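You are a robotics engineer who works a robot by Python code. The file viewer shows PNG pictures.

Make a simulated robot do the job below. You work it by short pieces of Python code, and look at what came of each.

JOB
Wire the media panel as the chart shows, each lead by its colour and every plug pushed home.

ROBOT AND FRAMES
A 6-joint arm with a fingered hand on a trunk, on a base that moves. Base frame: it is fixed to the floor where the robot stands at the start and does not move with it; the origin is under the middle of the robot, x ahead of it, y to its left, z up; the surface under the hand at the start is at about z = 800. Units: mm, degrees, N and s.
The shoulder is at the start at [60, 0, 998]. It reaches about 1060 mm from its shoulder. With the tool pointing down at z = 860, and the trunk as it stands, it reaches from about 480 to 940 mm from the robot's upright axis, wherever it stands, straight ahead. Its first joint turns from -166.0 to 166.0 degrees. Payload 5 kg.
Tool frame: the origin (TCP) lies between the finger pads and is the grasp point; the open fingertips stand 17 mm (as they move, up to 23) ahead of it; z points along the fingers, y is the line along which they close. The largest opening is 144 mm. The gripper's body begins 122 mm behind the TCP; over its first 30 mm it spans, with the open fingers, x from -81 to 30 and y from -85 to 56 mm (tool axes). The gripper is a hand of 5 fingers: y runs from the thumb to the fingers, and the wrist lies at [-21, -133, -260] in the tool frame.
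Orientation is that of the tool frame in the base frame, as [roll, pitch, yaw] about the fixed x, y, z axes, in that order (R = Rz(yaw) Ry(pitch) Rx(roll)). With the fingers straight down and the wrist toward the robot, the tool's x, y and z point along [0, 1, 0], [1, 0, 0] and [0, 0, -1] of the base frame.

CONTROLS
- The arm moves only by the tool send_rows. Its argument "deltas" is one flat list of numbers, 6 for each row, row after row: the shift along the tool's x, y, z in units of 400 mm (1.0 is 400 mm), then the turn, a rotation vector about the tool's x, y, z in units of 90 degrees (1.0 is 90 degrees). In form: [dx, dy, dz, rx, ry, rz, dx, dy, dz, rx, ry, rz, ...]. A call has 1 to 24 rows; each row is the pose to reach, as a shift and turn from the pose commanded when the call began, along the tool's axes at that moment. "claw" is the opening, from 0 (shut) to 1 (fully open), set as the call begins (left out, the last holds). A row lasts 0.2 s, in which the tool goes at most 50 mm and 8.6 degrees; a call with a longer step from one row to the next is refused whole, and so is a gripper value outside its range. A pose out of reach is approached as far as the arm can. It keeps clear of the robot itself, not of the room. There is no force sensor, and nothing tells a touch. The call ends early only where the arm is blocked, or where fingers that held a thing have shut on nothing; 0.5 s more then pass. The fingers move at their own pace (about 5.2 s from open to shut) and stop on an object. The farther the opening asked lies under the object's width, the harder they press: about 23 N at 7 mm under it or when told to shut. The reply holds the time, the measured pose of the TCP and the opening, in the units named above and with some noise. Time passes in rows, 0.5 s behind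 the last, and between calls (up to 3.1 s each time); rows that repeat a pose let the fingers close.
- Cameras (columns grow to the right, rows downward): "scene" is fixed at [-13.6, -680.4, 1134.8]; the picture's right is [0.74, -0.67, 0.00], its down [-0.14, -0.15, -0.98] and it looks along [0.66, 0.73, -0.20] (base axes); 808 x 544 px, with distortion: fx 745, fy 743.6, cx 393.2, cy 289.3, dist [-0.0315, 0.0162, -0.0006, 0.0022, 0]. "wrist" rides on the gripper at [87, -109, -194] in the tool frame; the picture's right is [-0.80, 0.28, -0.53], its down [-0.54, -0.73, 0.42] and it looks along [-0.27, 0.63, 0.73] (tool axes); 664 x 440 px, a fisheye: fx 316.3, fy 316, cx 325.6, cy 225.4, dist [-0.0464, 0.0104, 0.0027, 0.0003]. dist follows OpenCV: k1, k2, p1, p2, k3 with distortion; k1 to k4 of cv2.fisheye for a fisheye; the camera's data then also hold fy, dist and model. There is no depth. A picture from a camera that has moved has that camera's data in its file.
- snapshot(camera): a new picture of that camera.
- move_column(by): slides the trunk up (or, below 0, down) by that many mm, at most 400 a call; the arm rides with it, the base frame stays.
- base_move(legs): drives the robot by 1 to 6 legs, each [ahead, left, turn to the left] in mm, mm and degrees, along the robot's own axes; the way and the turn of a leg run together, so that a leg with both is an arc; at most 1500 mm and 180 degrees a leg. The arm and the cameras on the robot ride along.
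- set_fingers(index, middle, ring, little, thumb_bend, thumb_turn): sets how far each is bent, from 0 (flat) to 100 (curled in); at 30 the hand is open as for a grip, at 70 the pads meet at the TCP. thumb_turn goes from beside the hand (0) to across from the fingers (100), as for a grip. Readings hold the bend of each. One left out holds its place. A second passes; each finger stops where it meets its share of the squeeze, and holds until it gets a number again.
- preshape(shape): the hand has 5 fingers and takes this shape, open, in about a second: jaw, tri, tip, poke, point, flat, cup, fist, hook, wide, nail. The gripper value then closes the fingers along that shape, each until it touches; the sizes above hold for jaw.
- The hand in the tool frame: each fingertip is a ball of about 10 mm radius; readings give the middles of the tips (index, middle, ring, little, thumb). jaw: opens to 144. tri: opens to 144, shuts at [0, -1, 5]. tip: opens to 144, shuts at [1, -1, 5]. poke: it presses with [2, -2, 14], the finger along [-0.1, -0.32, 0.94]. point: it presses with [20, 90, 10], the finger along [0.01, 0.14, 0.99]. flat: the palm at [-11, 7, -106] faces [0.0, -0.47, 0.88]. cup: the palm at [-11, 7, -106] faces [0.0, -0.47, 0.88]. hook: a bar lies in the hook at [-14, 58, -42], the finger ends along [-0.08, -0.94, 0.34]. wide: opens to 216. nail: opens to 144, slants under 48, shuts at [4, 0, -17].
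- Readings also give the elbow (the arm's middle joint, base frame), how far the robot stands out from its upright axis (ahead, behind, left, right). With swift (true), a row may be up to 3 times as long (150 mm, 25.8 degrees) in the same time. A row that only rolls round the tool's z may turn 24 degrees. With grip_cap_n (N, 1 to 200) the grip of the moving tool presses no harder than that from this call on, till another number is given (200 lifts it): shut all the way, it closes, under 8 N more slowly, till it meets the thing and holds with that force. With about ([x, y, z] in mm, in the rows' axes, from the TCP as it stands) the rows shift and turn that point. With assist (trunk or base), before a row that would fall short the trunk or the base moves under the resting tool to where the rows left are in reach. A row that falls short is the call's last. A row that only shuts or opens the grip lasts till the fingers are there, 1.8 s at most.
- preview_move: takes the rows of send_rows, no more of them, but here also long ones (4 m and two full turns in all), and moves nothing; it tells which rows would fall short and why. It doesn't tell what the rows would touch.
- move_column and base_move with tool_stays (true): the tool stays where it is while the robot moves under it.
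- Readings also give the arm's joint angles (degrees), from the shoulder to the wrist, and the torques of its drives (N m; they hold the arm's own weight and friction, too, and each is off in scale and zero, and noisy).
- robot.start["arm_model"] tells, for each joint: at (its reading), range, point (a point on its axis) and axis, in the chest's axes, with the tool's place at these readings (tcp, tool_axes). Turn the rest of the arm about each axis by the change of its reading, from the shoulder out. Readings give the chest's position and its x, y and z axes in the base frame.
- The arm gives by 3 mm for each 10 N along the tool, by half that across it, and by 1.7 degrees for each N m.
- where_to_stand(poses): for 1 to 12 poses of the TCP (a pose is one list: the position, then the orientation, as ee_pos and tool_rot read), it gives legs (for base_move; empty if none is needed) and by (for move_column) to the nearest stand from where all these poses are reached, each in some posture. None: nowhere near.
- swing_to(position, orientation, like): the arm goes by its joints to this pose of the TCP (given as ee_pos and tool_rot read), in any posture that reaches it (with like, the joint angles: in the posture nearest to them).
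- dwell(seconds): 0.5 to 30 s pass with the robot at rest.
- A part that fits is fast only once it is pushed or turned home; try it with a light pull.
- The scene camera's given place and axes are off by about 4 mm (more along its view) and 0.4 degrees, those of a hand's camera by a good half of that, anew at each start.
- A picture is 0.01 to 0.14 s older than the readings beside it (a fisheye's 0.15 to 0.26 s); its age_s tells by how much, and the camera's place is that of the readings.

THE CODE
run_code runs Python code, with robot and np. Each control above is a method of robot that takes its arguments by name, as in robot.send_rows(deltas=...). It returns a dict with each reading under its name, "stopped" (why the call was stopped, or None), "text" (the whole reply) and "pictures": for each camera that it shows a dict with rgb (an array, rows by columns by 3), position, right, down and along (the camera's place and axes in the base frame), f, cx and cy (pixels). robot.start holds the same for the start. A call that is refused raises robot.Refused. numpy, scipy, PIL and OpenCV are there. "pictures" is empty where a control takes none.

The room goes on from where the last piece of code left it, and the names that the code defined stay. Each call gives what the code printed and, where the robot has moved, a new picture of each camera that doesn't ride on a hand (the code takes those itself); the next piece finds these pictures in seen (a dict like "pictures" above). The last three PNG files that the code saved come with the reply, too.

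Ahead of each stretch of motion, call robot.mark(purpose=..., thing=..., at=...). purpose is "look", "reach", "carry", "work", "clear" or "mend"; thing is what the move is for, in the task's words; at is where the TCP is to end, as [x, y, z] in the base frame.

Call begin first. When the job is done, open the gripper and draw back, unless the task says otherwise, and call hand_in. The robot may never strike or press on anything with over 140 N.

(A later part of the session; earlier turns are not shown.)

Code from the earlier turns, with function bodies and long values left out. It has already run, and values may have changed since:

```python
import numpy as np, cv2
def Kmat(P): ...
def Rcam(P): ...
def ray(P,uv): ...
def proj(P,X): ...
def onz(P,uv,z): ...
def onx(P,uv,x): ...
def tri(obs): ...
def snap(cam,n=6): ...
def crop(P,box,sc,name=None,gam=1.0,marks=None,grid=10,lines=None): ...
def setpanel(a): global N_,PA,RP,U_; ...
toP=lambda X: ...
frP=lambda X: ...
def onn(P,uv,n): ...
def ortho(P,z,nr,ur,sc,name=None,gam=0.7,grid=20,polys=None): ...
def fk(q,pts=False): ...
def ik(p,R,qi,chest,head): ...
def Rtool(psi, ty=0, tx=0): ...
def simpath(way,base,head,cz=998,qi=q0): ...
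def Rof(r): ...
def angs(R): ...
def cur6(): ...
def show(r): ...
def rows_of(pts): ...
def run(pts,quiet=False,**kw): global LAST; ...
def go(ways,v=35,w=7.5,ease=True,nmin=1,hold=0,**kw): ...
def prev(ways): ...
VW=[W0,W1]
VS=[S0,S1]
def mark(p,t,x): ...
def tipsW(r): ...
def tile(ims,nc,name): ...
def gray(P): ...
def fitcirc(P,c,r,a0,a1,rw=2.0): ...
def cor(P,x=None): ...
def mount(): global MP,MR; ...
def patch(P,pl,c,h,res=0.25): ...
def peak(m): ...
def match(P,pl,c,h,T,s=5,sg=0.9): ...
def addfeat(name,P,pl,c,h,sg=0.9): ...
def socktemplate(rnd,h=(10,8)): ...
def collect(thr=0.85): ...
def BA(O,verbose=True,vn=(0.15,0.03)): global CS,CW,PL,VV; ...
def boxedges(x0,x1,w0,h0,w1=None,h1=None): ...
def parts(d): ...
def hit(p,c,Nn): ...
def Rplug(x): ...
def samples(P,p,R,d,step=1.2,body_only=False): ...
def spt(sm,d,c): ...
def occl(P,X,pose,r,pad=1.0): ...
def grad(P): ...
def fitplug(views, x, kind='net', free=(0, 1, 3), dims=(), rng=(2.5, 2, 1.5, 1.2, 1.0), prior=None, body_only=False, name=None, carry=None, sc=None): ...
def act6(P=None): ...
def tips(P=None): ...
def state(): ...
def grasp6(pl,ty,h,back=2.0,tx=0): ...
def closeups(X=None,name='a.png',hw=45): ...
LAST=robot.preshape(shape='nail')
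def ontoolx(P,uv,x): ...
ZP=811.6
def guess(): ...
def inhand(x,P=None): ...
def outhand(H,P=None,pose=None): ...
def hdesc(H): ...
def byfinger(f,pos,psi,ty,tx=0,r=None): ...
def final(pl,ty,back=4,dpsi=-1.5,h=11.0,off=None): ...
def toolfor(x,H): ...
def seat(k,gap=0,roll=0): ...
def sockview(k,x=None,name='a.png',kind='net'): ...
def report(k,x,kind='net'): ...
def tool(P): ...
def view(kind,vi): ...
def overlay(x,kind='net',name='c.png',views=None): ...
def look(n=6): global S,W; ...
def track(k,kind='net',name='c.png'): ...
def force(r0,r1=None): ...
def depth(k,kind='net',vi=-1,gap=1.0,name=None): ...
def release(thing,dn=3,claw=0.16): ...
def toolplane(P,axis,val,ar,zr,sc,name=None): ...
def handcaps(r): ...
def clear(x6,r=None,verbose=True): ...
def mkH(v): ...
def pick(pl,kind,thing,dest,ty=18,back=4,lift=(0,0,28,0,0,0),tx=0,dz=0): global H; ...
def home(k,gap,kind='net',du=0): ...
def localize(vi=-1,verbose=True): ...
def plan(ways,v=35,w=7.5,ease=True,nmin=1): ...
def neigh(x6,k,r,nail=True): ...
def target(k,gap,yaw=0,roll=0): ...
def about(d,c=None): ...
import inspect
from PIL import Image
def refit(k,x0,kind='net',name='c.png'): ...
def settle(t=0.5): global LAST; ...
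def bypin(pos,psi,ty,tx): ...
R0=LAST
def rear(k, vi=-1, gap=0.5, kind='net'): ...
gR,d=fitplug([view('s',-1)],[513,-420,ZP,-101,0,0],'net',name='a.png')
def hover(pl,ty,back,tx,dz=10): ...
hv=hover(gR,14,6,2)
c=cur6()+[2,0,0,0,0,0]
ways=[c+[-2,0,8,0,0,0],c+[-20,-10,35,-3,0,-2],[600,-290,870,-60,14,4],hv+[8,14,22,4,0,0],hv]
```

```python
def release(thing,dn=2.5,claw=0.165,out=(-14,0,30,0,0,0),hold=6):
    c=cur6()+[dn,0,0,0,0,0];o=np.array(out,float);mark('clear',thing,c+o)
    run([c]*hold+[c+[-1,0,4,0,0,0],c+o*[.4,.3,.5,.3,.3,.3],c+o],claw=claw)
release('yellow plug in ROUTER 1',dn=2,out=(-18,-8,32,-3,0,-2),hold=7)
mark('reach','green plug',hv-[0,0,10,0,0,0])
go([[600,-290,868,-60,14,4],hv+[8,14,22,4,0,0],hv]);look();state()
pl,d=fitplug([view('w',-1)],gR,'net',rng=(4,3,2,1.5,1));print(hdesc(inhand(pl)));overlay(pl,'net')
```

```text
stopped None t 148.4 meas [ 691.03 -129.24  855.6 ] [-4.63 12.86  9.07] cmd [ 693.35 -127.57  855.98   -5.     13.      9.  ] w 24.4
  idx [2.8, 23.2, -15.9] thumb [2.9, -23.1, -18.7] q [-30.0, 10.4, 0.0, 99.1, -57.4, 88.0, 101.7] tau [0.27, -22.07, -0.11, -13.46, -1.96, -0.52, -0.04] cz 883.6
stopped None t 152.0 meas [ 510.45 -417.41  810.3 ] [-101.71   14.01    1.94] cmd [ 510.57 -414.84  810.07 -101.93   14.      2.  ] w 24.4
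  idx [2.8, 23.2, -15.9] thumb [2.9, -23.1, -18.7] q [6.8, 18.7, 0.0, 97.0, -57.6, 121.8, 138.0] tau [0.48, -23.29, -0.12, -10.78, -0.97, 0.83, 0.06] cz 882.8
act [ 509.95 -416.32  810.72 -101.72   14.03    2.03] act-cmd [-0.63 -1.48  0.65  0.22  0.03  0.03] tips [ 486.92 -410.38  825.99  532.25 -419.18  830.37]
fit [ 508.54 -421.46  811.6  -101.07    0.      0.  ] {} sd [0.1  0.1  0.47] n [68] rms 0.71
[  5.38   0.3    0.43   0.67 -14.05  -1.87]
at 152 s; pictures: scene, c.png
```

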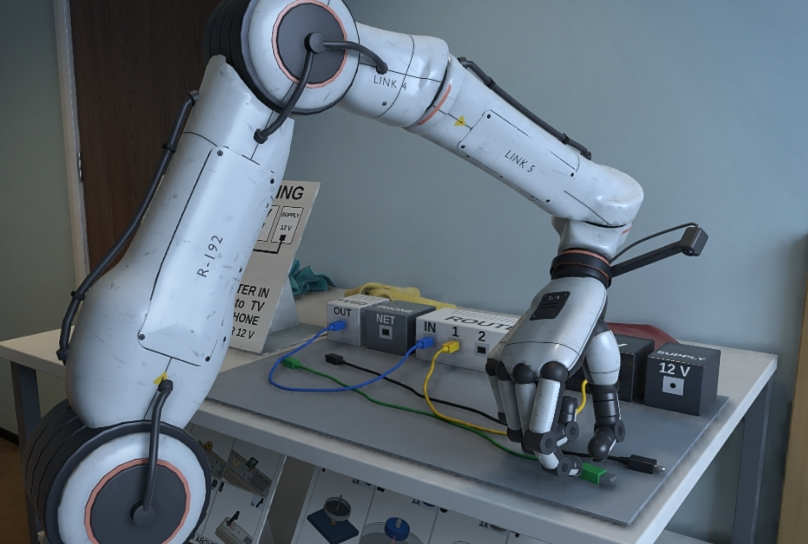

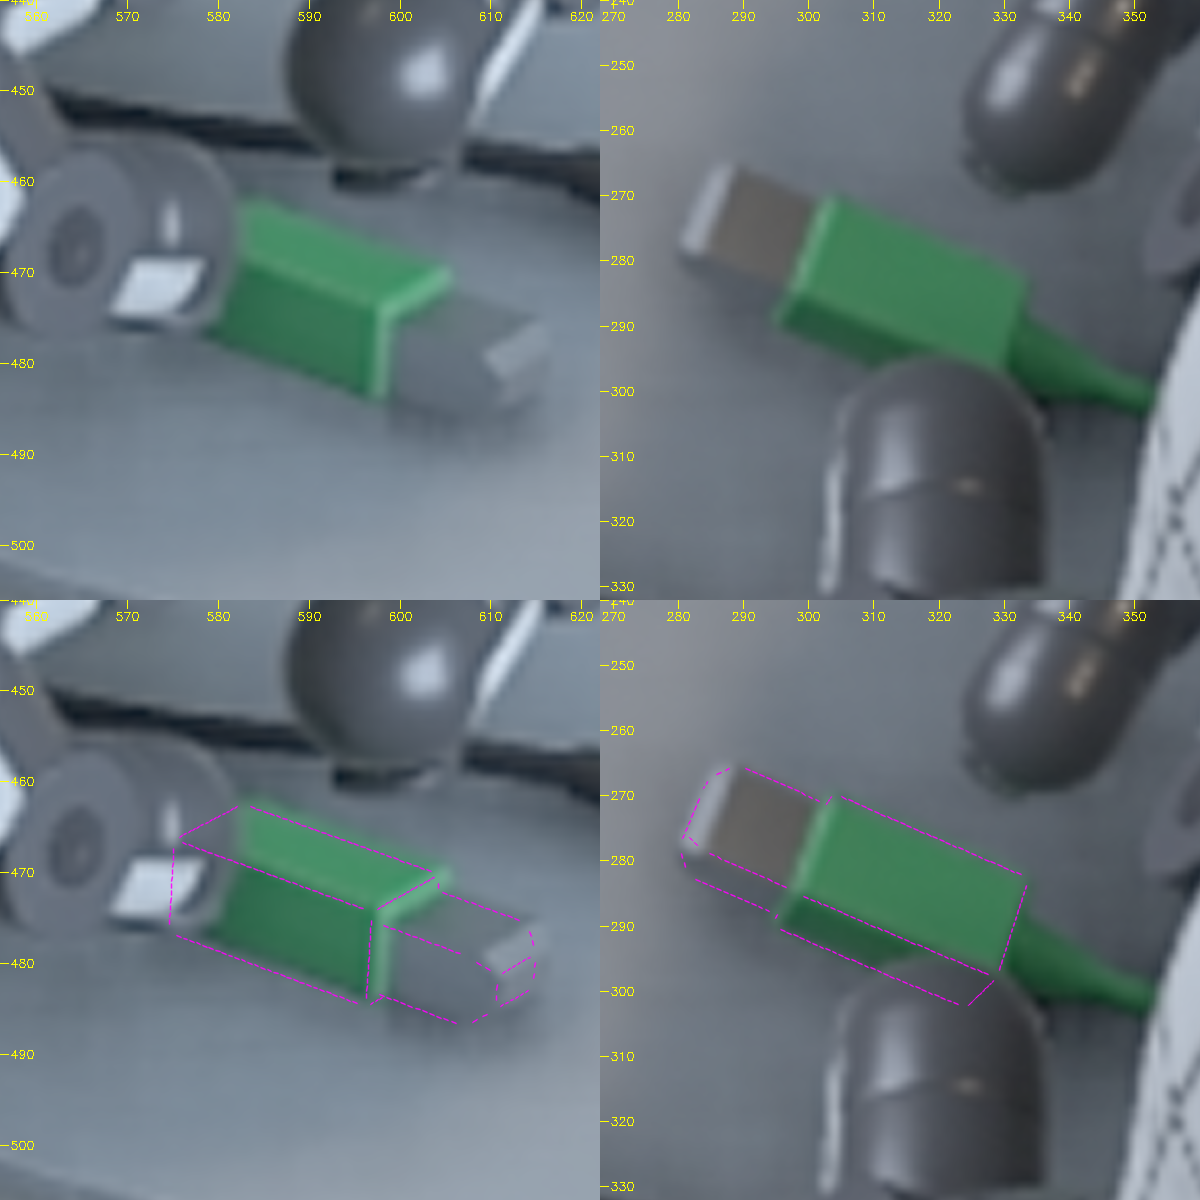

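```python
x=pick(pl,'net','green plug to ROUTER 3',seat('3'),ty=14,back=6,tx=2,lift=(0,-58,32,8,0,0))
x=refit('3',x)
```

```text
grasp [ 509.15 -414.53  799.78 -102.57   14.      2.  ]
stopped None t 155.0 meas [ 508.   -416.47  799.8 ] [-102.21   13.91    1.94] cmd [ 509.15 -414.53  799.78 -102.57   14.      2.  ] w 8.6
  idx [4.1, 13.5, -14.9] thumb [3.2, -17.1, -17.1] q [6.9, 19.2, 0.0, 97.9, -56.3, 120.0, 139.7] tau [0.13, -23.38, -0.31, -10.86, -0.93, 0.8, 0.05] cz 882.8
act [ 509.15 -416.58  801.04 -102.24   14.02    1.91] act-cmd [-0.   -2.05  1.27  0.33  0.02 -0.09] tips [ 495.38 -413.97  816.04  525.5  -419.07  818.97]
fit [ 509.11 -421.89  811.76  -99.73   -0.46    1.53] {} sd [0.3  0.14 0.51 1.05 1.46 1.3 ] n [54] rms 1.06
inhand [  7.62  -1.44  -9.1    2.57 -14.55   0.25]
stopped None t 157.9 meas [ 509.84 -475.21  831.5 ] [-94.51  13.91   1.94] cmd [ 509.15 -472.53  831.78  -94.57   14.      2.  ] w 8.6
  idx [4.1, 13.5, -14.9] thumb [3.2, -17.1, -17.1] q [11.2, 18.7, 0.0, 94.0, -63.5, 121.2, 127.3] tau [-0.1, -24.16, 0.08, -11.08, -1.35, 0.29, 0.1] cz 882.8
act [ 510.64 -474.08  832.65  -94.53   13.98    1.86] act-cmd [ 1.49 -1.55  0.88  0.03 -0.02 -0.14] tips [ 496.66 -473.35  847.66  527.2  -474.36  850.57]
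fit [ 511.14 -479.47  843.22  -92.04   -1.1     1.61] {} sd [0.29 0.12 0.49 0.9  1.44 1.16] n [52] rms 1.02
inhand [  7.72  -1.26  -8.93   2.55 -15.15   0.37]
fit [ 511.39 -479.03  843.22  -94.02   -1.1     1.61] {} sd [0.2  0.15 1.34] n [29] rms 0.99
fit [ 511.11 -479.77  843.08  -91.6    -0.09    3.24] {} sd [0.13 0.11 0.12 0.48 0.49 0.71] n [53, 70] rms 0.78
plug [ 511.11 -479.77  843.08  -91.6    -0.09    3.24] tip - socket [-236.25 -295.64    3.31] centre - seat [-223.12 -269.75    3.35]
inhand [  7.98  -1.25  -8.72   3.02 -14.15   2.12]
at 158 s; pictures: scene, c.png
```

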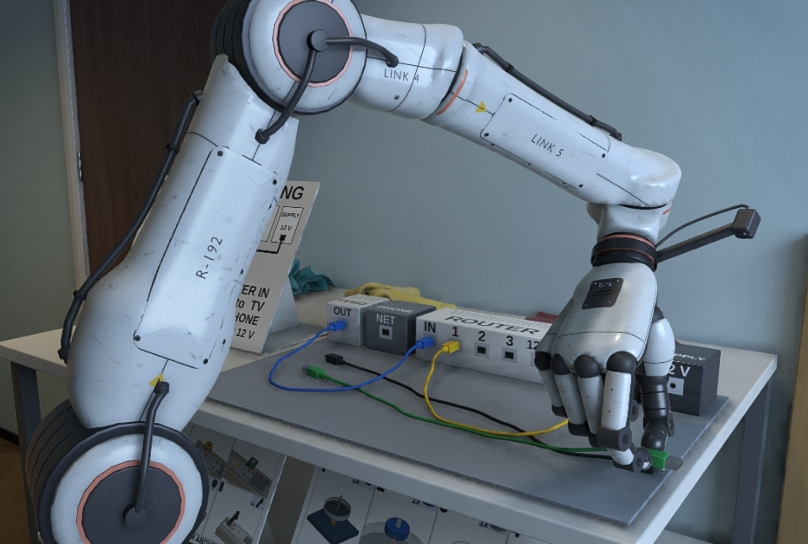

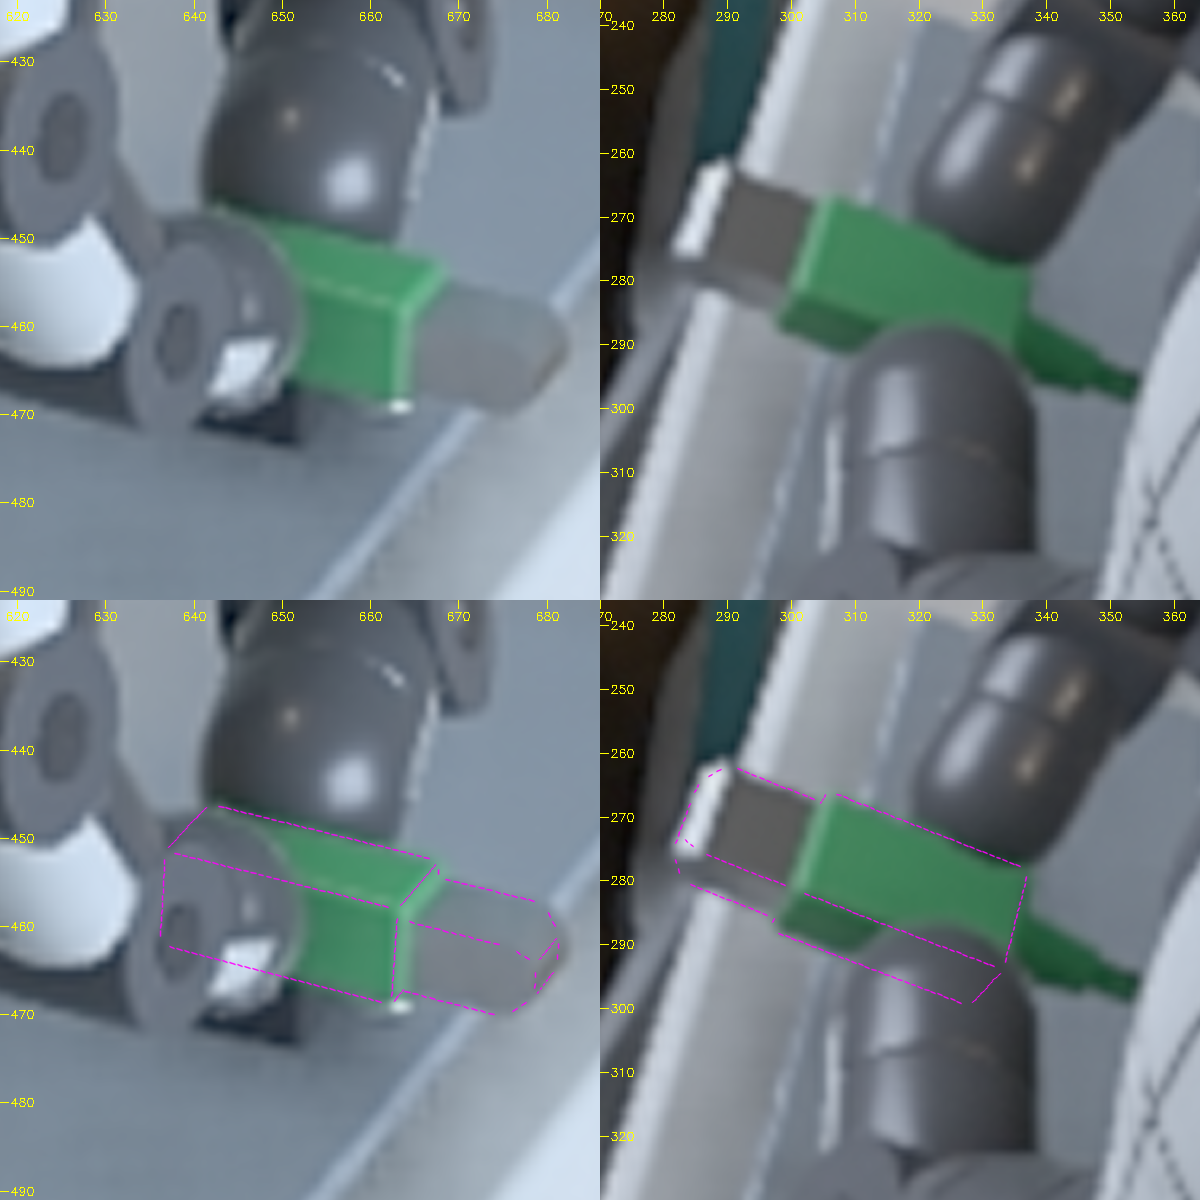

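```python
gL,d=fitplug([view('s',-1)],[594,20,ZP,80,0,0],'net',rng=(5,4,3,2,1.5,1),name='a.png')
H=mkH([7.9,-1.25,-9.4,2.9,-14.2,1.5])
c=toolfor(seat('3',13.6+12,roll=0.5),H)+[0,1.5,0,0,0,0];print(c)
ways=[[575,-425,862,-62,14,1],[655,-300,858,-22,14,0],c+[-14,-14,6,-3,0,0],c]
for w in ways: clear(w)
go(ways,v=28,claw=0,grip_cap_n=16);look(10);state()
x,e=track('3');x=refit('3',x,name='b.png')
```

```text
fit [593.6   15.15 811.6   77.16   0.     0.  ] {} sd [0.26 0.36 1.1 ] n [110] rms 0.61
[ 703.23 -209.57  828.68   -2.66   14.23   -0.29]
clear boxes (116.7, 4) chart [(426.8, 17), (481.3, 14), (523.6, 16), (526.0, 13)]
clear boxes (64.5, 4) chart [(296.8, 17), (353.1, 15), (361.1, 14), (362.1, 16)]
clear boxes (43.4, 4) chart [(238.8, 17), (255.5, 15), (264.5, 16), (293.9, 14)]
clear boxes (32.1, 4) chart [(225.6, 17), (238.1, 15), (247.1, 16), (280.2, 14)]
stopped None t 162.4 meas [ 700.91 -209.79  828.9 ] [-2.59 14.2   0.  ] cmd [ 703.23 -209.57  828.68   -2.66   14.23   -0.29] w 8.2
  idx [4.1, 13.1, -16.3] thumb [3.3, -16.6, -17.9] q [-25.2, 11.4, 0.0, 104.9, -66.0, 80.9, 105.2] tau [0.25, -23.25, -0.19, -12.93, -2.07, -0.54, 0.11] cz 882.8
act [ 703.81 -210.53  828.7    -2.54   14.21    0.05] act-cmd [ 0.58 -0.96  0.01  0.12 -0.02  0.34] tips [ 703.2  -223.63  845.49  703.35 -193.91  846.87]
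fit [ 708.84 -209.83  839.8    -0.09    0.16    1.51] {} sd [0.18 0.22 0.3  0.78 0.71 0.91] n [41] rms 1.15
inhand [  7.57  -0.93  -9.54   2.53 -14.04   2.08]
plug [ 708.84 -209.83  839.8    -0.09    0.16    1.51] tip - socket [-11.89   0.15   0.14] centre - seat [-25.39   0.19   0.07]
fit [ 708.89 -209.73  839.8    -1.01    0.16    1.51] {} sd [0.15 0.25 1.71] n [21] rms 1.18
fit [ 708.92 -209.56  840.09   -0.49    0.57    1.51] {} sd [0.22 0.31 0.5  1.7  3.03 1.15] n [38, 14] rms 0.74
plug [ 708.92 -209.56  840.09   -0.49    0.57    1.51] tip - socket [-11.81   0.23   0.62] centre - seat [-25.31   0.45   0.36]
inhand [  7.71  -1.2   -9.8    2.11 -13.63   1.98]
at 162 s; pictures: scene, a.png, c.png, b.png
```

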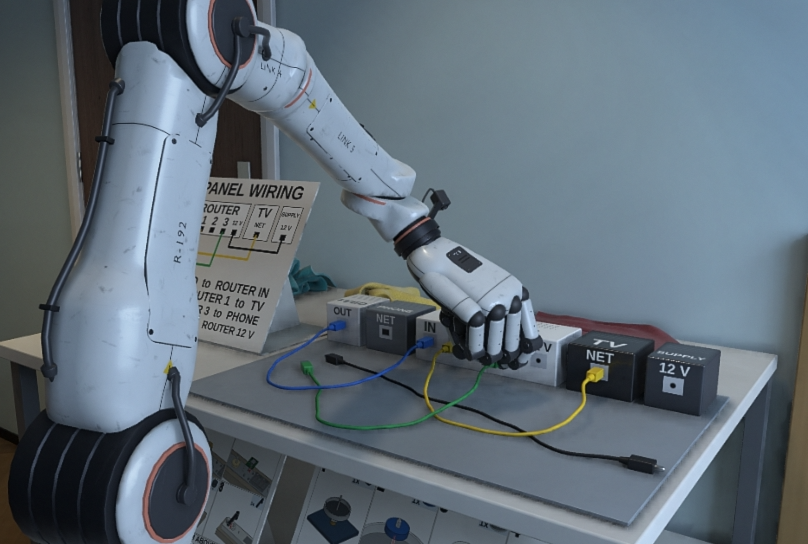

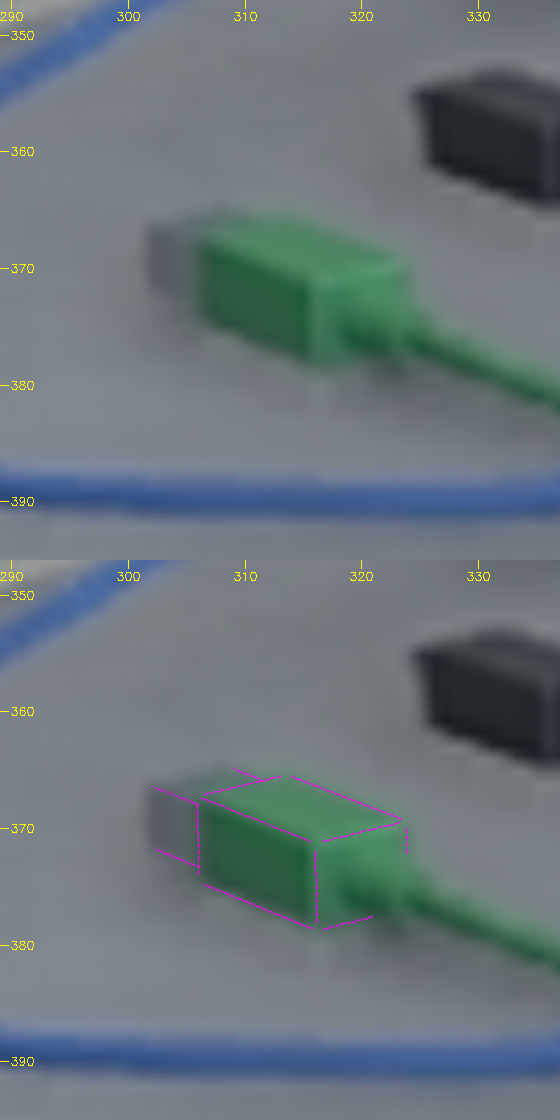

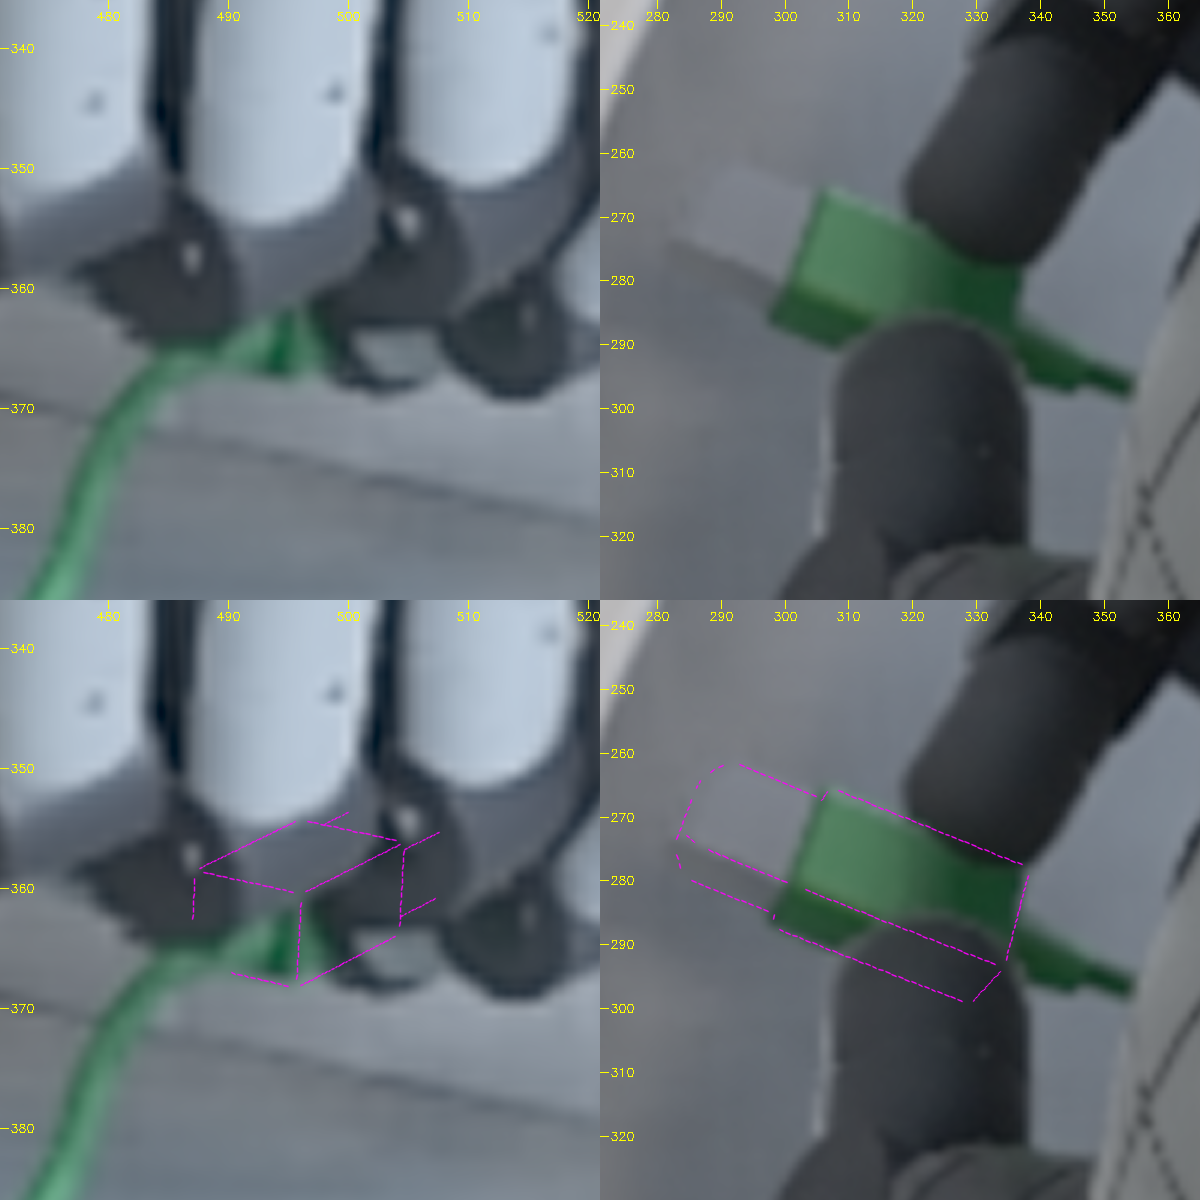

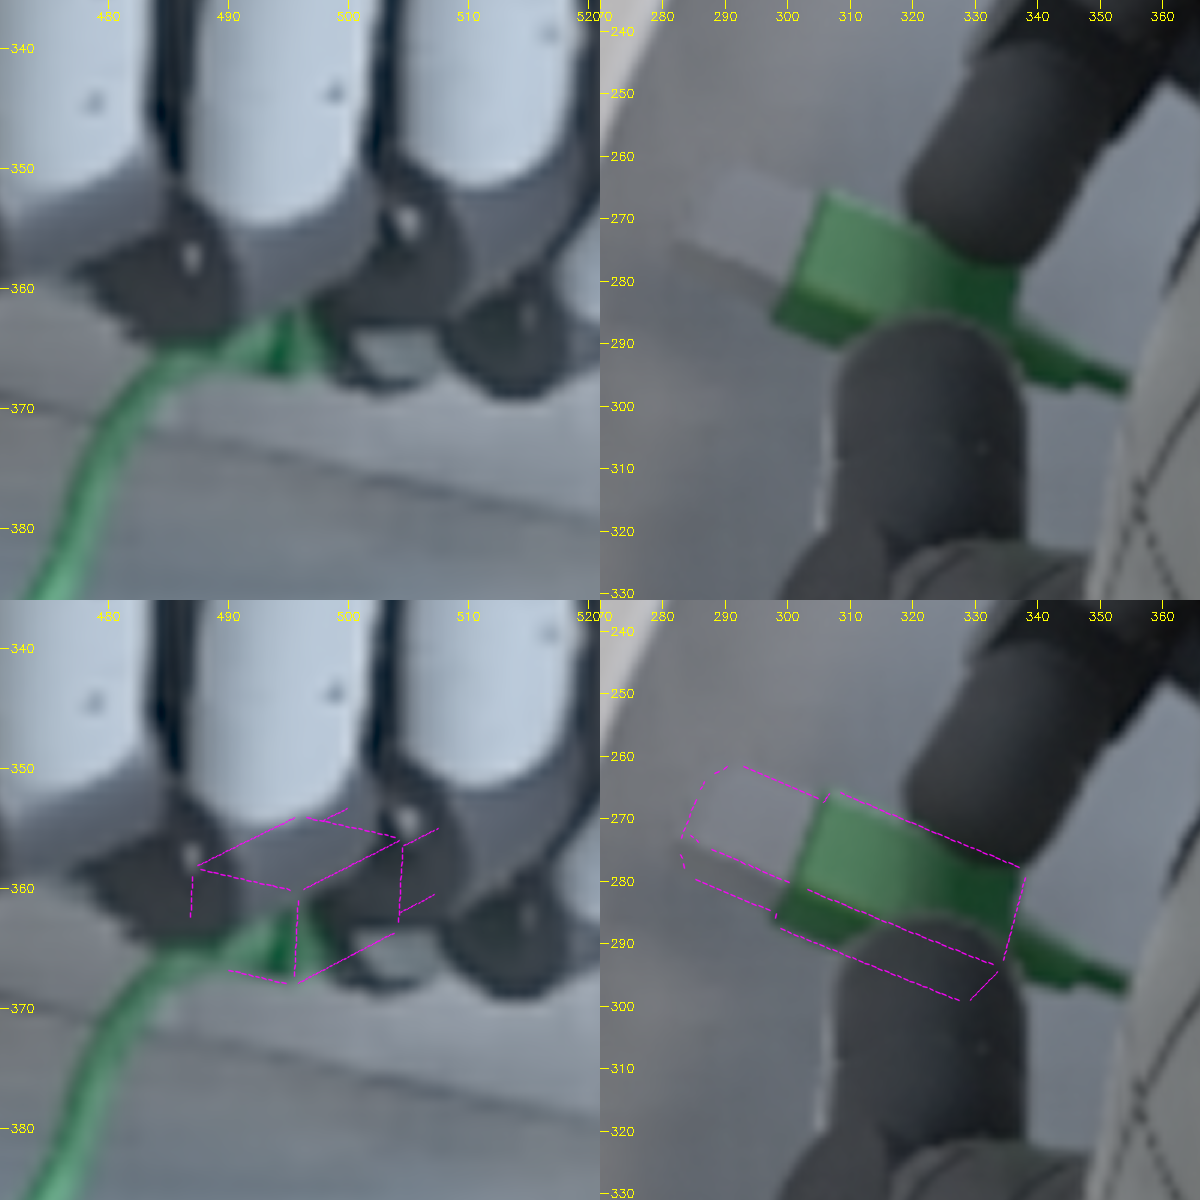

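```python
H=mkH([7.6,-1.0,-9.6,2.5,-14.0,2.0]);R0=LAST
c=about([11,0.1,0,0.2,0,-1.0]);mark('work','green plug into ROUTER 3',c+[14,0,0,0,0,0])
go([c,c+[10,0,0,0,0,0]],v=4.5);look();state();force(R0)
x,e=track('3');depth('3',gap=seat('3')[0]-x[0])
```

```text
stopped None t 164.1 meas [ 721.46 -212.22  827.4 ] [-2.56 14.1  -1.07] cmd [ 724.22 -209.68  828.7    -2.46   14.23   -1.29] w 8.1
  idx [4.1, 13.1, -16.3] thumb [2.9, -16.4, -18.5] q [-25.1, 14.7, 0.0, 101.0, -67.2, 82.1, 104.4] tau [0.18, -24.36, -0.24, -14.73, -2.61, -1.52, 0.25] cz 882.8
act [ 720.75 -211.65  828.19   -2.67   14.13   -1.1 ] act-cmd [-3.48 -1.97 -0.51 -0.21 -0.1   0.19] tips [ 720.15 -224.41  845.25  719.82 -194.84  846.53]
force on world (n,u,z) [4.07 0.15 0.91]
fit [ 725.61 -210.61  839.4     0.83    0.04    0.63] {} sd [0.19 0.26 0.31 1.17 0.7  0.86] n [34] rms 0.93
inhand [  7.41  -1.05  -9.72   3.61 -14.     2.61]
plug [ 725.61 -210.61  839.4     0.83    0.04    0.63] tip - socket [ 4.88 -0.22 -0.31] centre - seat [-8.62 -0.59 -0.33]
fit [ 725.74 -210.35  839.73    0.15    0.      0.  ] {} sd [0.17 0.1 ] n [23] rms 0.95
3 gap 8.49
at 164 s; pictures: scene, c.png
```

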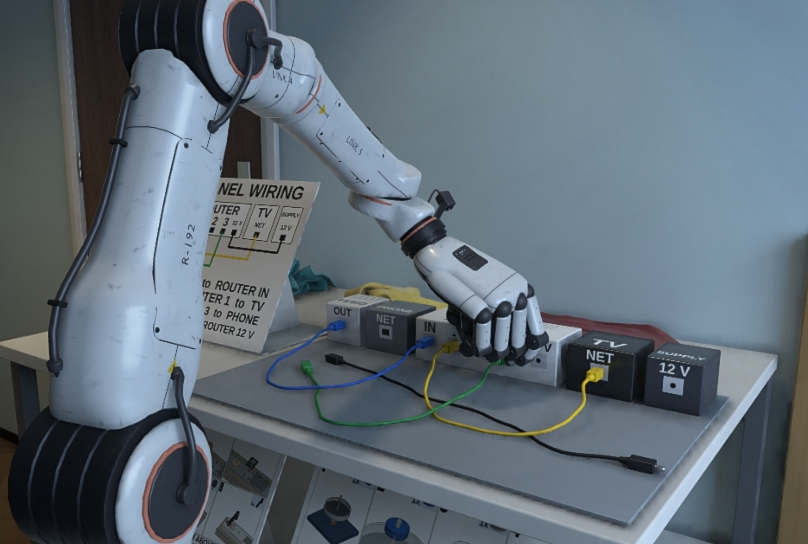

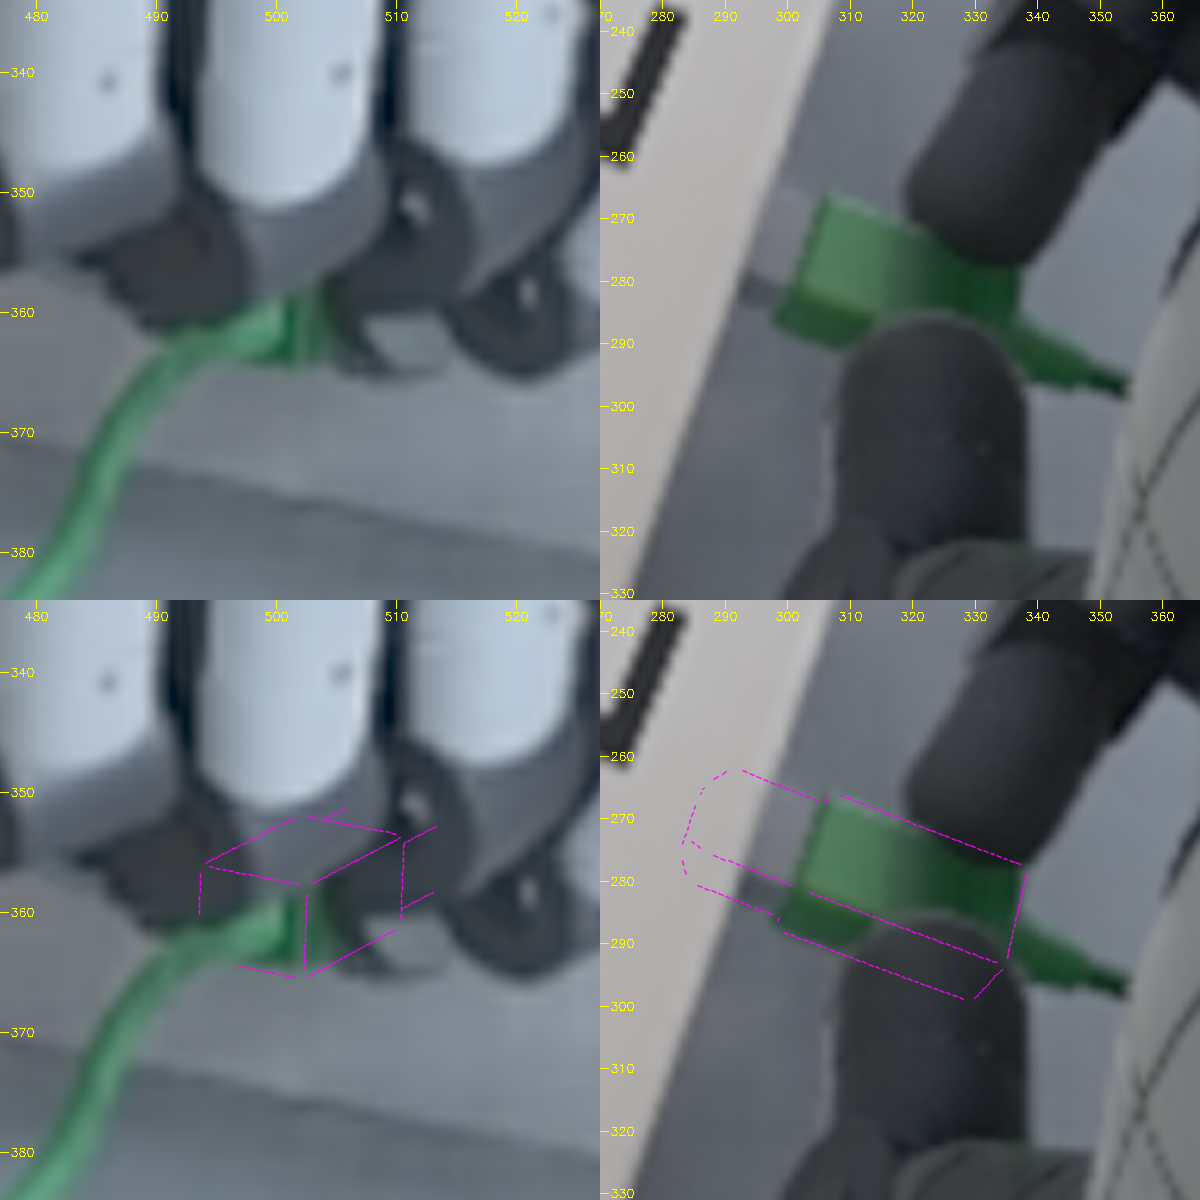

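```python
go([cur6()+[8.5+4.5,0.3,0.2,0,0,0]],v=4,claw=0,grip_cap_n=22);look();state();F=force(R0)
x=depth('3',gap=0.5,name='c.png');rear('3');print(hdesc(inhand(x)))
```

```text
stopped None t 165.4 meas [ 729.38 -211.59  828.9 ] [-2.66 14.4  -1.45] cmd [ 737.22 -209.38  828.9    -2.46   14.23   -1.29] w 7.7
  idx [4.2, 14.4, -15.1] thumb [0.6, -15.0, -18.3] q [-25.0, 16.1, 0.0, 99.2, -67.6, 82.2, 104.2] tau [-0.47, -25.39, 0.02, -19.12, -3.94, -4.19, 0.63] cz 882.7
act [ 731.6  -211.86  828.74   -2.49   14.34   -1.37] act-cmd [-5.62 -2.48 -0.16 -0.02  0.11 -0.09] tips [ 731.32 -225.88  844.75  728.32 -196.28  846.25]
force on world (n,u,z) [15.86  0.57  1.27]
fit [ 733.81 -210.6   839.73    0.15    0.      0.  ] {} sd [0.12 0.15] n [19] rms 1.22
3 gap 0.42
3 rear gap [(0.3, 56), (0.35, 59), (0.5, 51), (0.25, 14), (1.35, 7), (0.9, 11)]
[  4.81  -1.09 -10.14   2.72 -14.27   2.05]
at 165 s; pictures: scene, c.png
```

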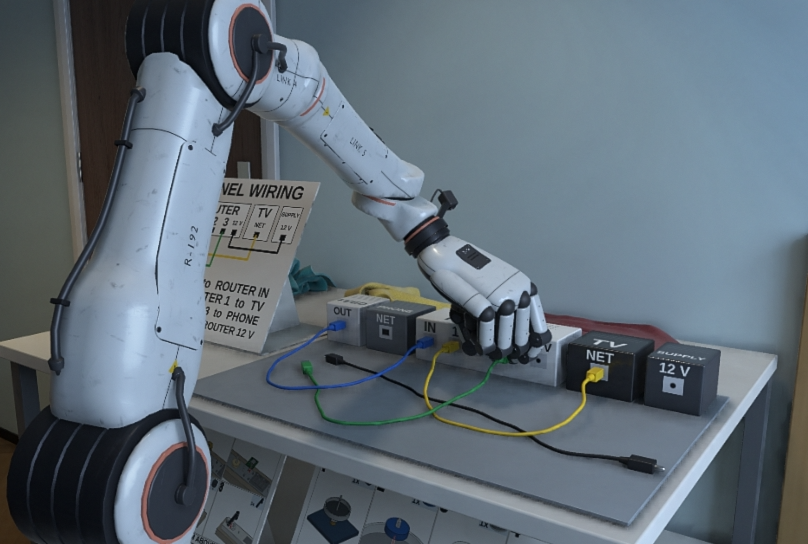

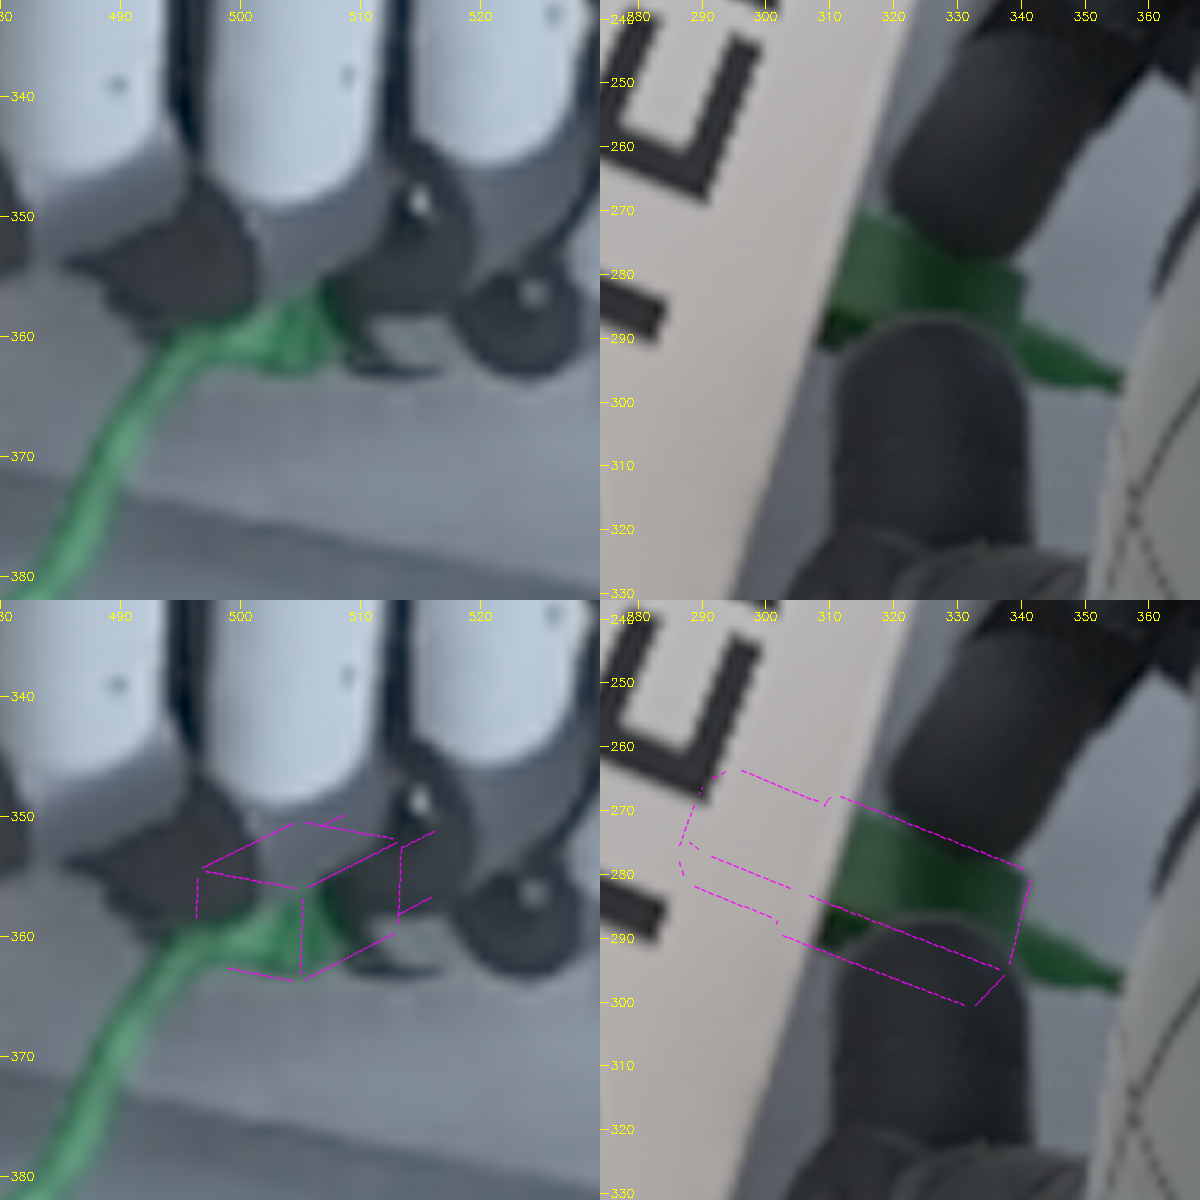

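```python
go([cur6()+[-10.5,0,0,0,0,0]],v=6);look();state();force(R0);depth('3',gap=0.5);rear('3');rear('1');rear('TV')
ortho(view('s',-1),811.6,(440,760),(-300,140),3,'a.png')
ortho(view('w',-1),811.6,(440,760),(-300,140),3,'b.png');
```

```text
stopped None t 166.4 meas [ 729.06 -210.71  828.9 ] [-2.16 14.5  -1.45] cmd [ 726.72 -209.38  828.9    -2.46   14.23   -1.29] w 7.2
  idx [3.9, 12.6, -15.6] thumb [3.0, -16.5, -17.4] q [-25.2, 15.2, 0.0, 100.3, -67.7, 81.8, 104.5] tau [0.36, -24.59, -0.13, -11.93, -1.76, 0.85, -0.14] cz 882.9
act [ 730.05 -211.65  828.88   -2.14   14.5    -1.42] act-cmd [ 3.33 -2.26 -0.03  0.32  0.27 -0.13] tips [ 729.47 -223.83  845.26  729.24 -194.68  846.06]
force on world (n,u,z) [-6.89  0.14  3.31]
fit [ 733.63 -210.52  839.73    0.15    0.      0.  ] {} sd [0.2  0.16] n [17] rms 0.95
3 gap 0.6
3 rear gap [(0.35, 65), (0.6, 69), (0.8, 53), (0.7, 20), (0.65, 3), (-1.05, 5), (2.5, 14)]
1 rear gap [(0.35, 37), (0.75, 43), (1.1, 16), (0.35, 4), (0.8, 4), (1.05, 15), (0.95, 17)]
TV rear gap [(0.55, 28), (0.8, 31), (0.85, 30), (0.55, 9), (0.4, 16), (0.6, 38), (0.65, 51)]
at 166 s; pictures: scene, a.png, b.png
```

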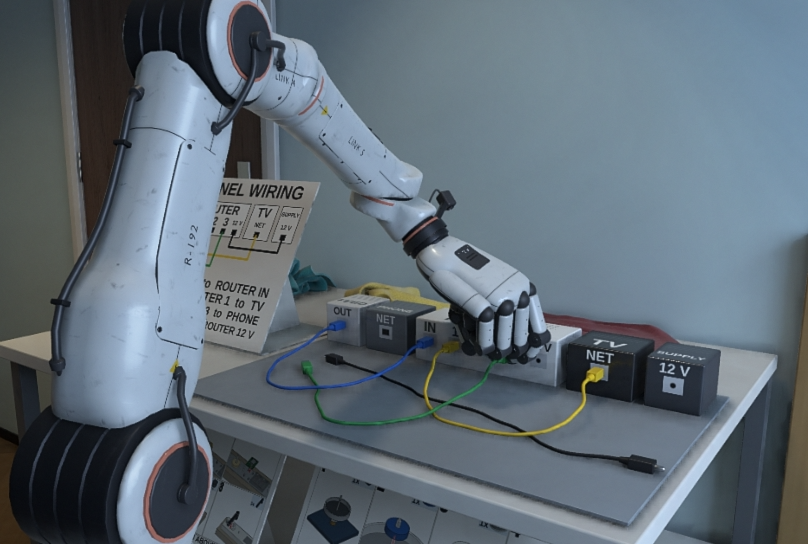

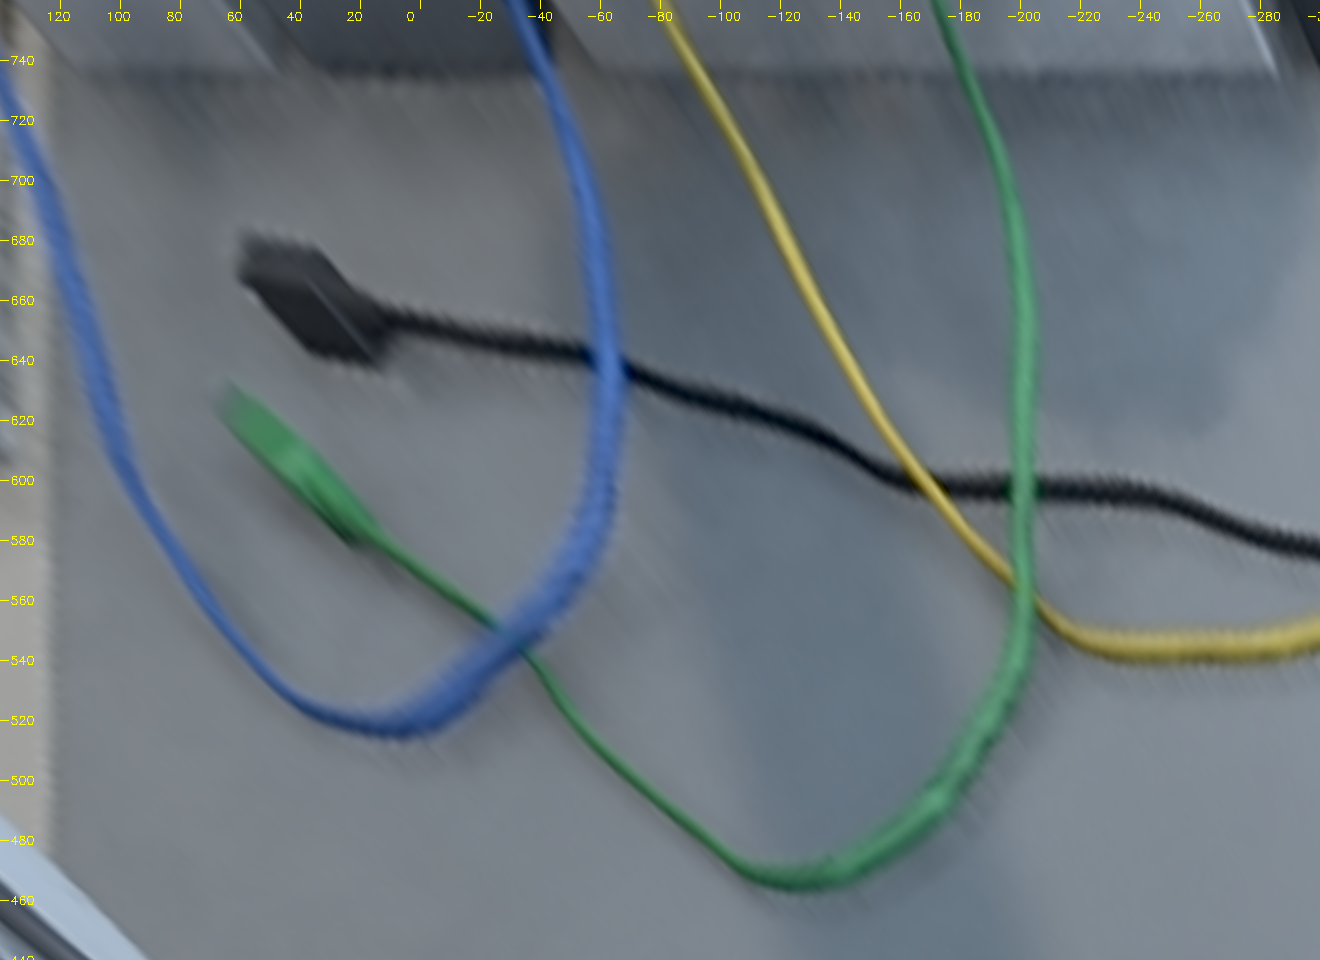

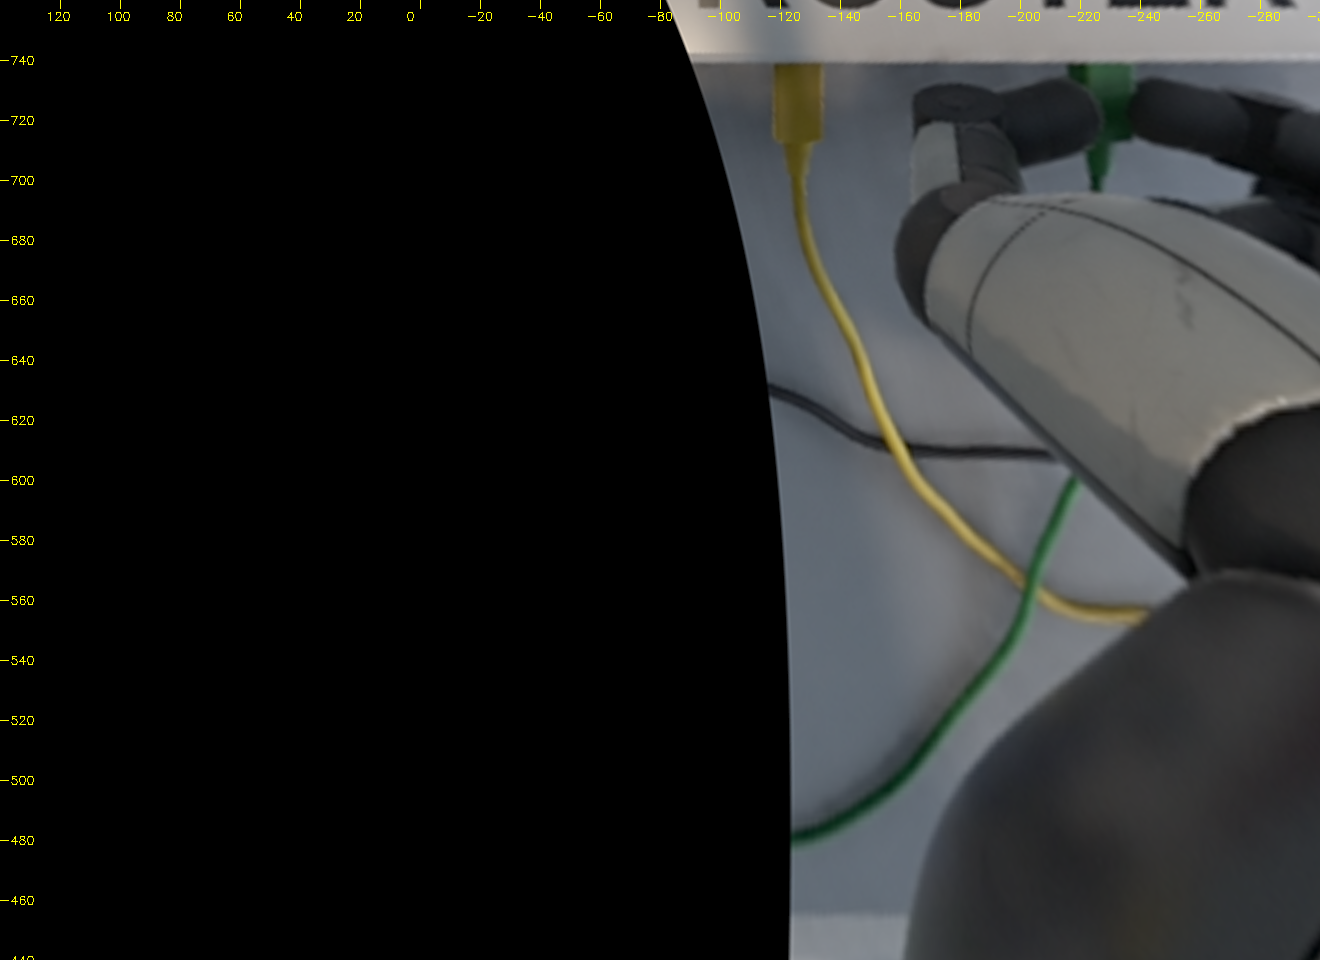

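```python
gL,d=fitplug([view('s',-1)],[598,35,ZP,47,0,0],'net',rng=(4,3,2,1.5,1),name='a.png')
hv=hover(gL,14,6,2)
ways=[[650,-80,872,22,14,1],hv+[4,-12,22,-3,0,0],hv]
for w in ways+[toolfor(seat('PHONE'),H)]: clear(w)
print(hv);prev(ways)
```

```text
fit [602.18  39.07 811.6   49.16   0.     0.  ] {} sd [0.6  0.61 0.73] n [72] rms 0.65
clear boxes (71.7, 1) chart [(165.1, 15), (174.1, 16), (191.3, 4), (191.3, 5)]
clear boxes (89.0, 2) chart [(124.2, 4), (124.2, 5), (126.3, 3), (150.0, 0)]
clear boxes (90.4, 2) chart [(112.7, 4), (112.7, 5), (114.0, 3), (135.9, 0)]
clear boxes (6.6, 3) chart [(20.1, 15), (29.1, 16), (52.6, 17), (71.1, 14)]
[599.03  36.23 810.07  47.66  14.     2.  ]
every row is in reach
fingertips at the last pose, as now bent (base frame): [[588.0, 155.0, 826.0], [560.0, 134.0, 888.0], [545.0, 114.0, 892.0], [535.0, 99.0, 895.0], [562.0, 168.0, 829.0]]
at 166 s; pictures: scene, a.png
```

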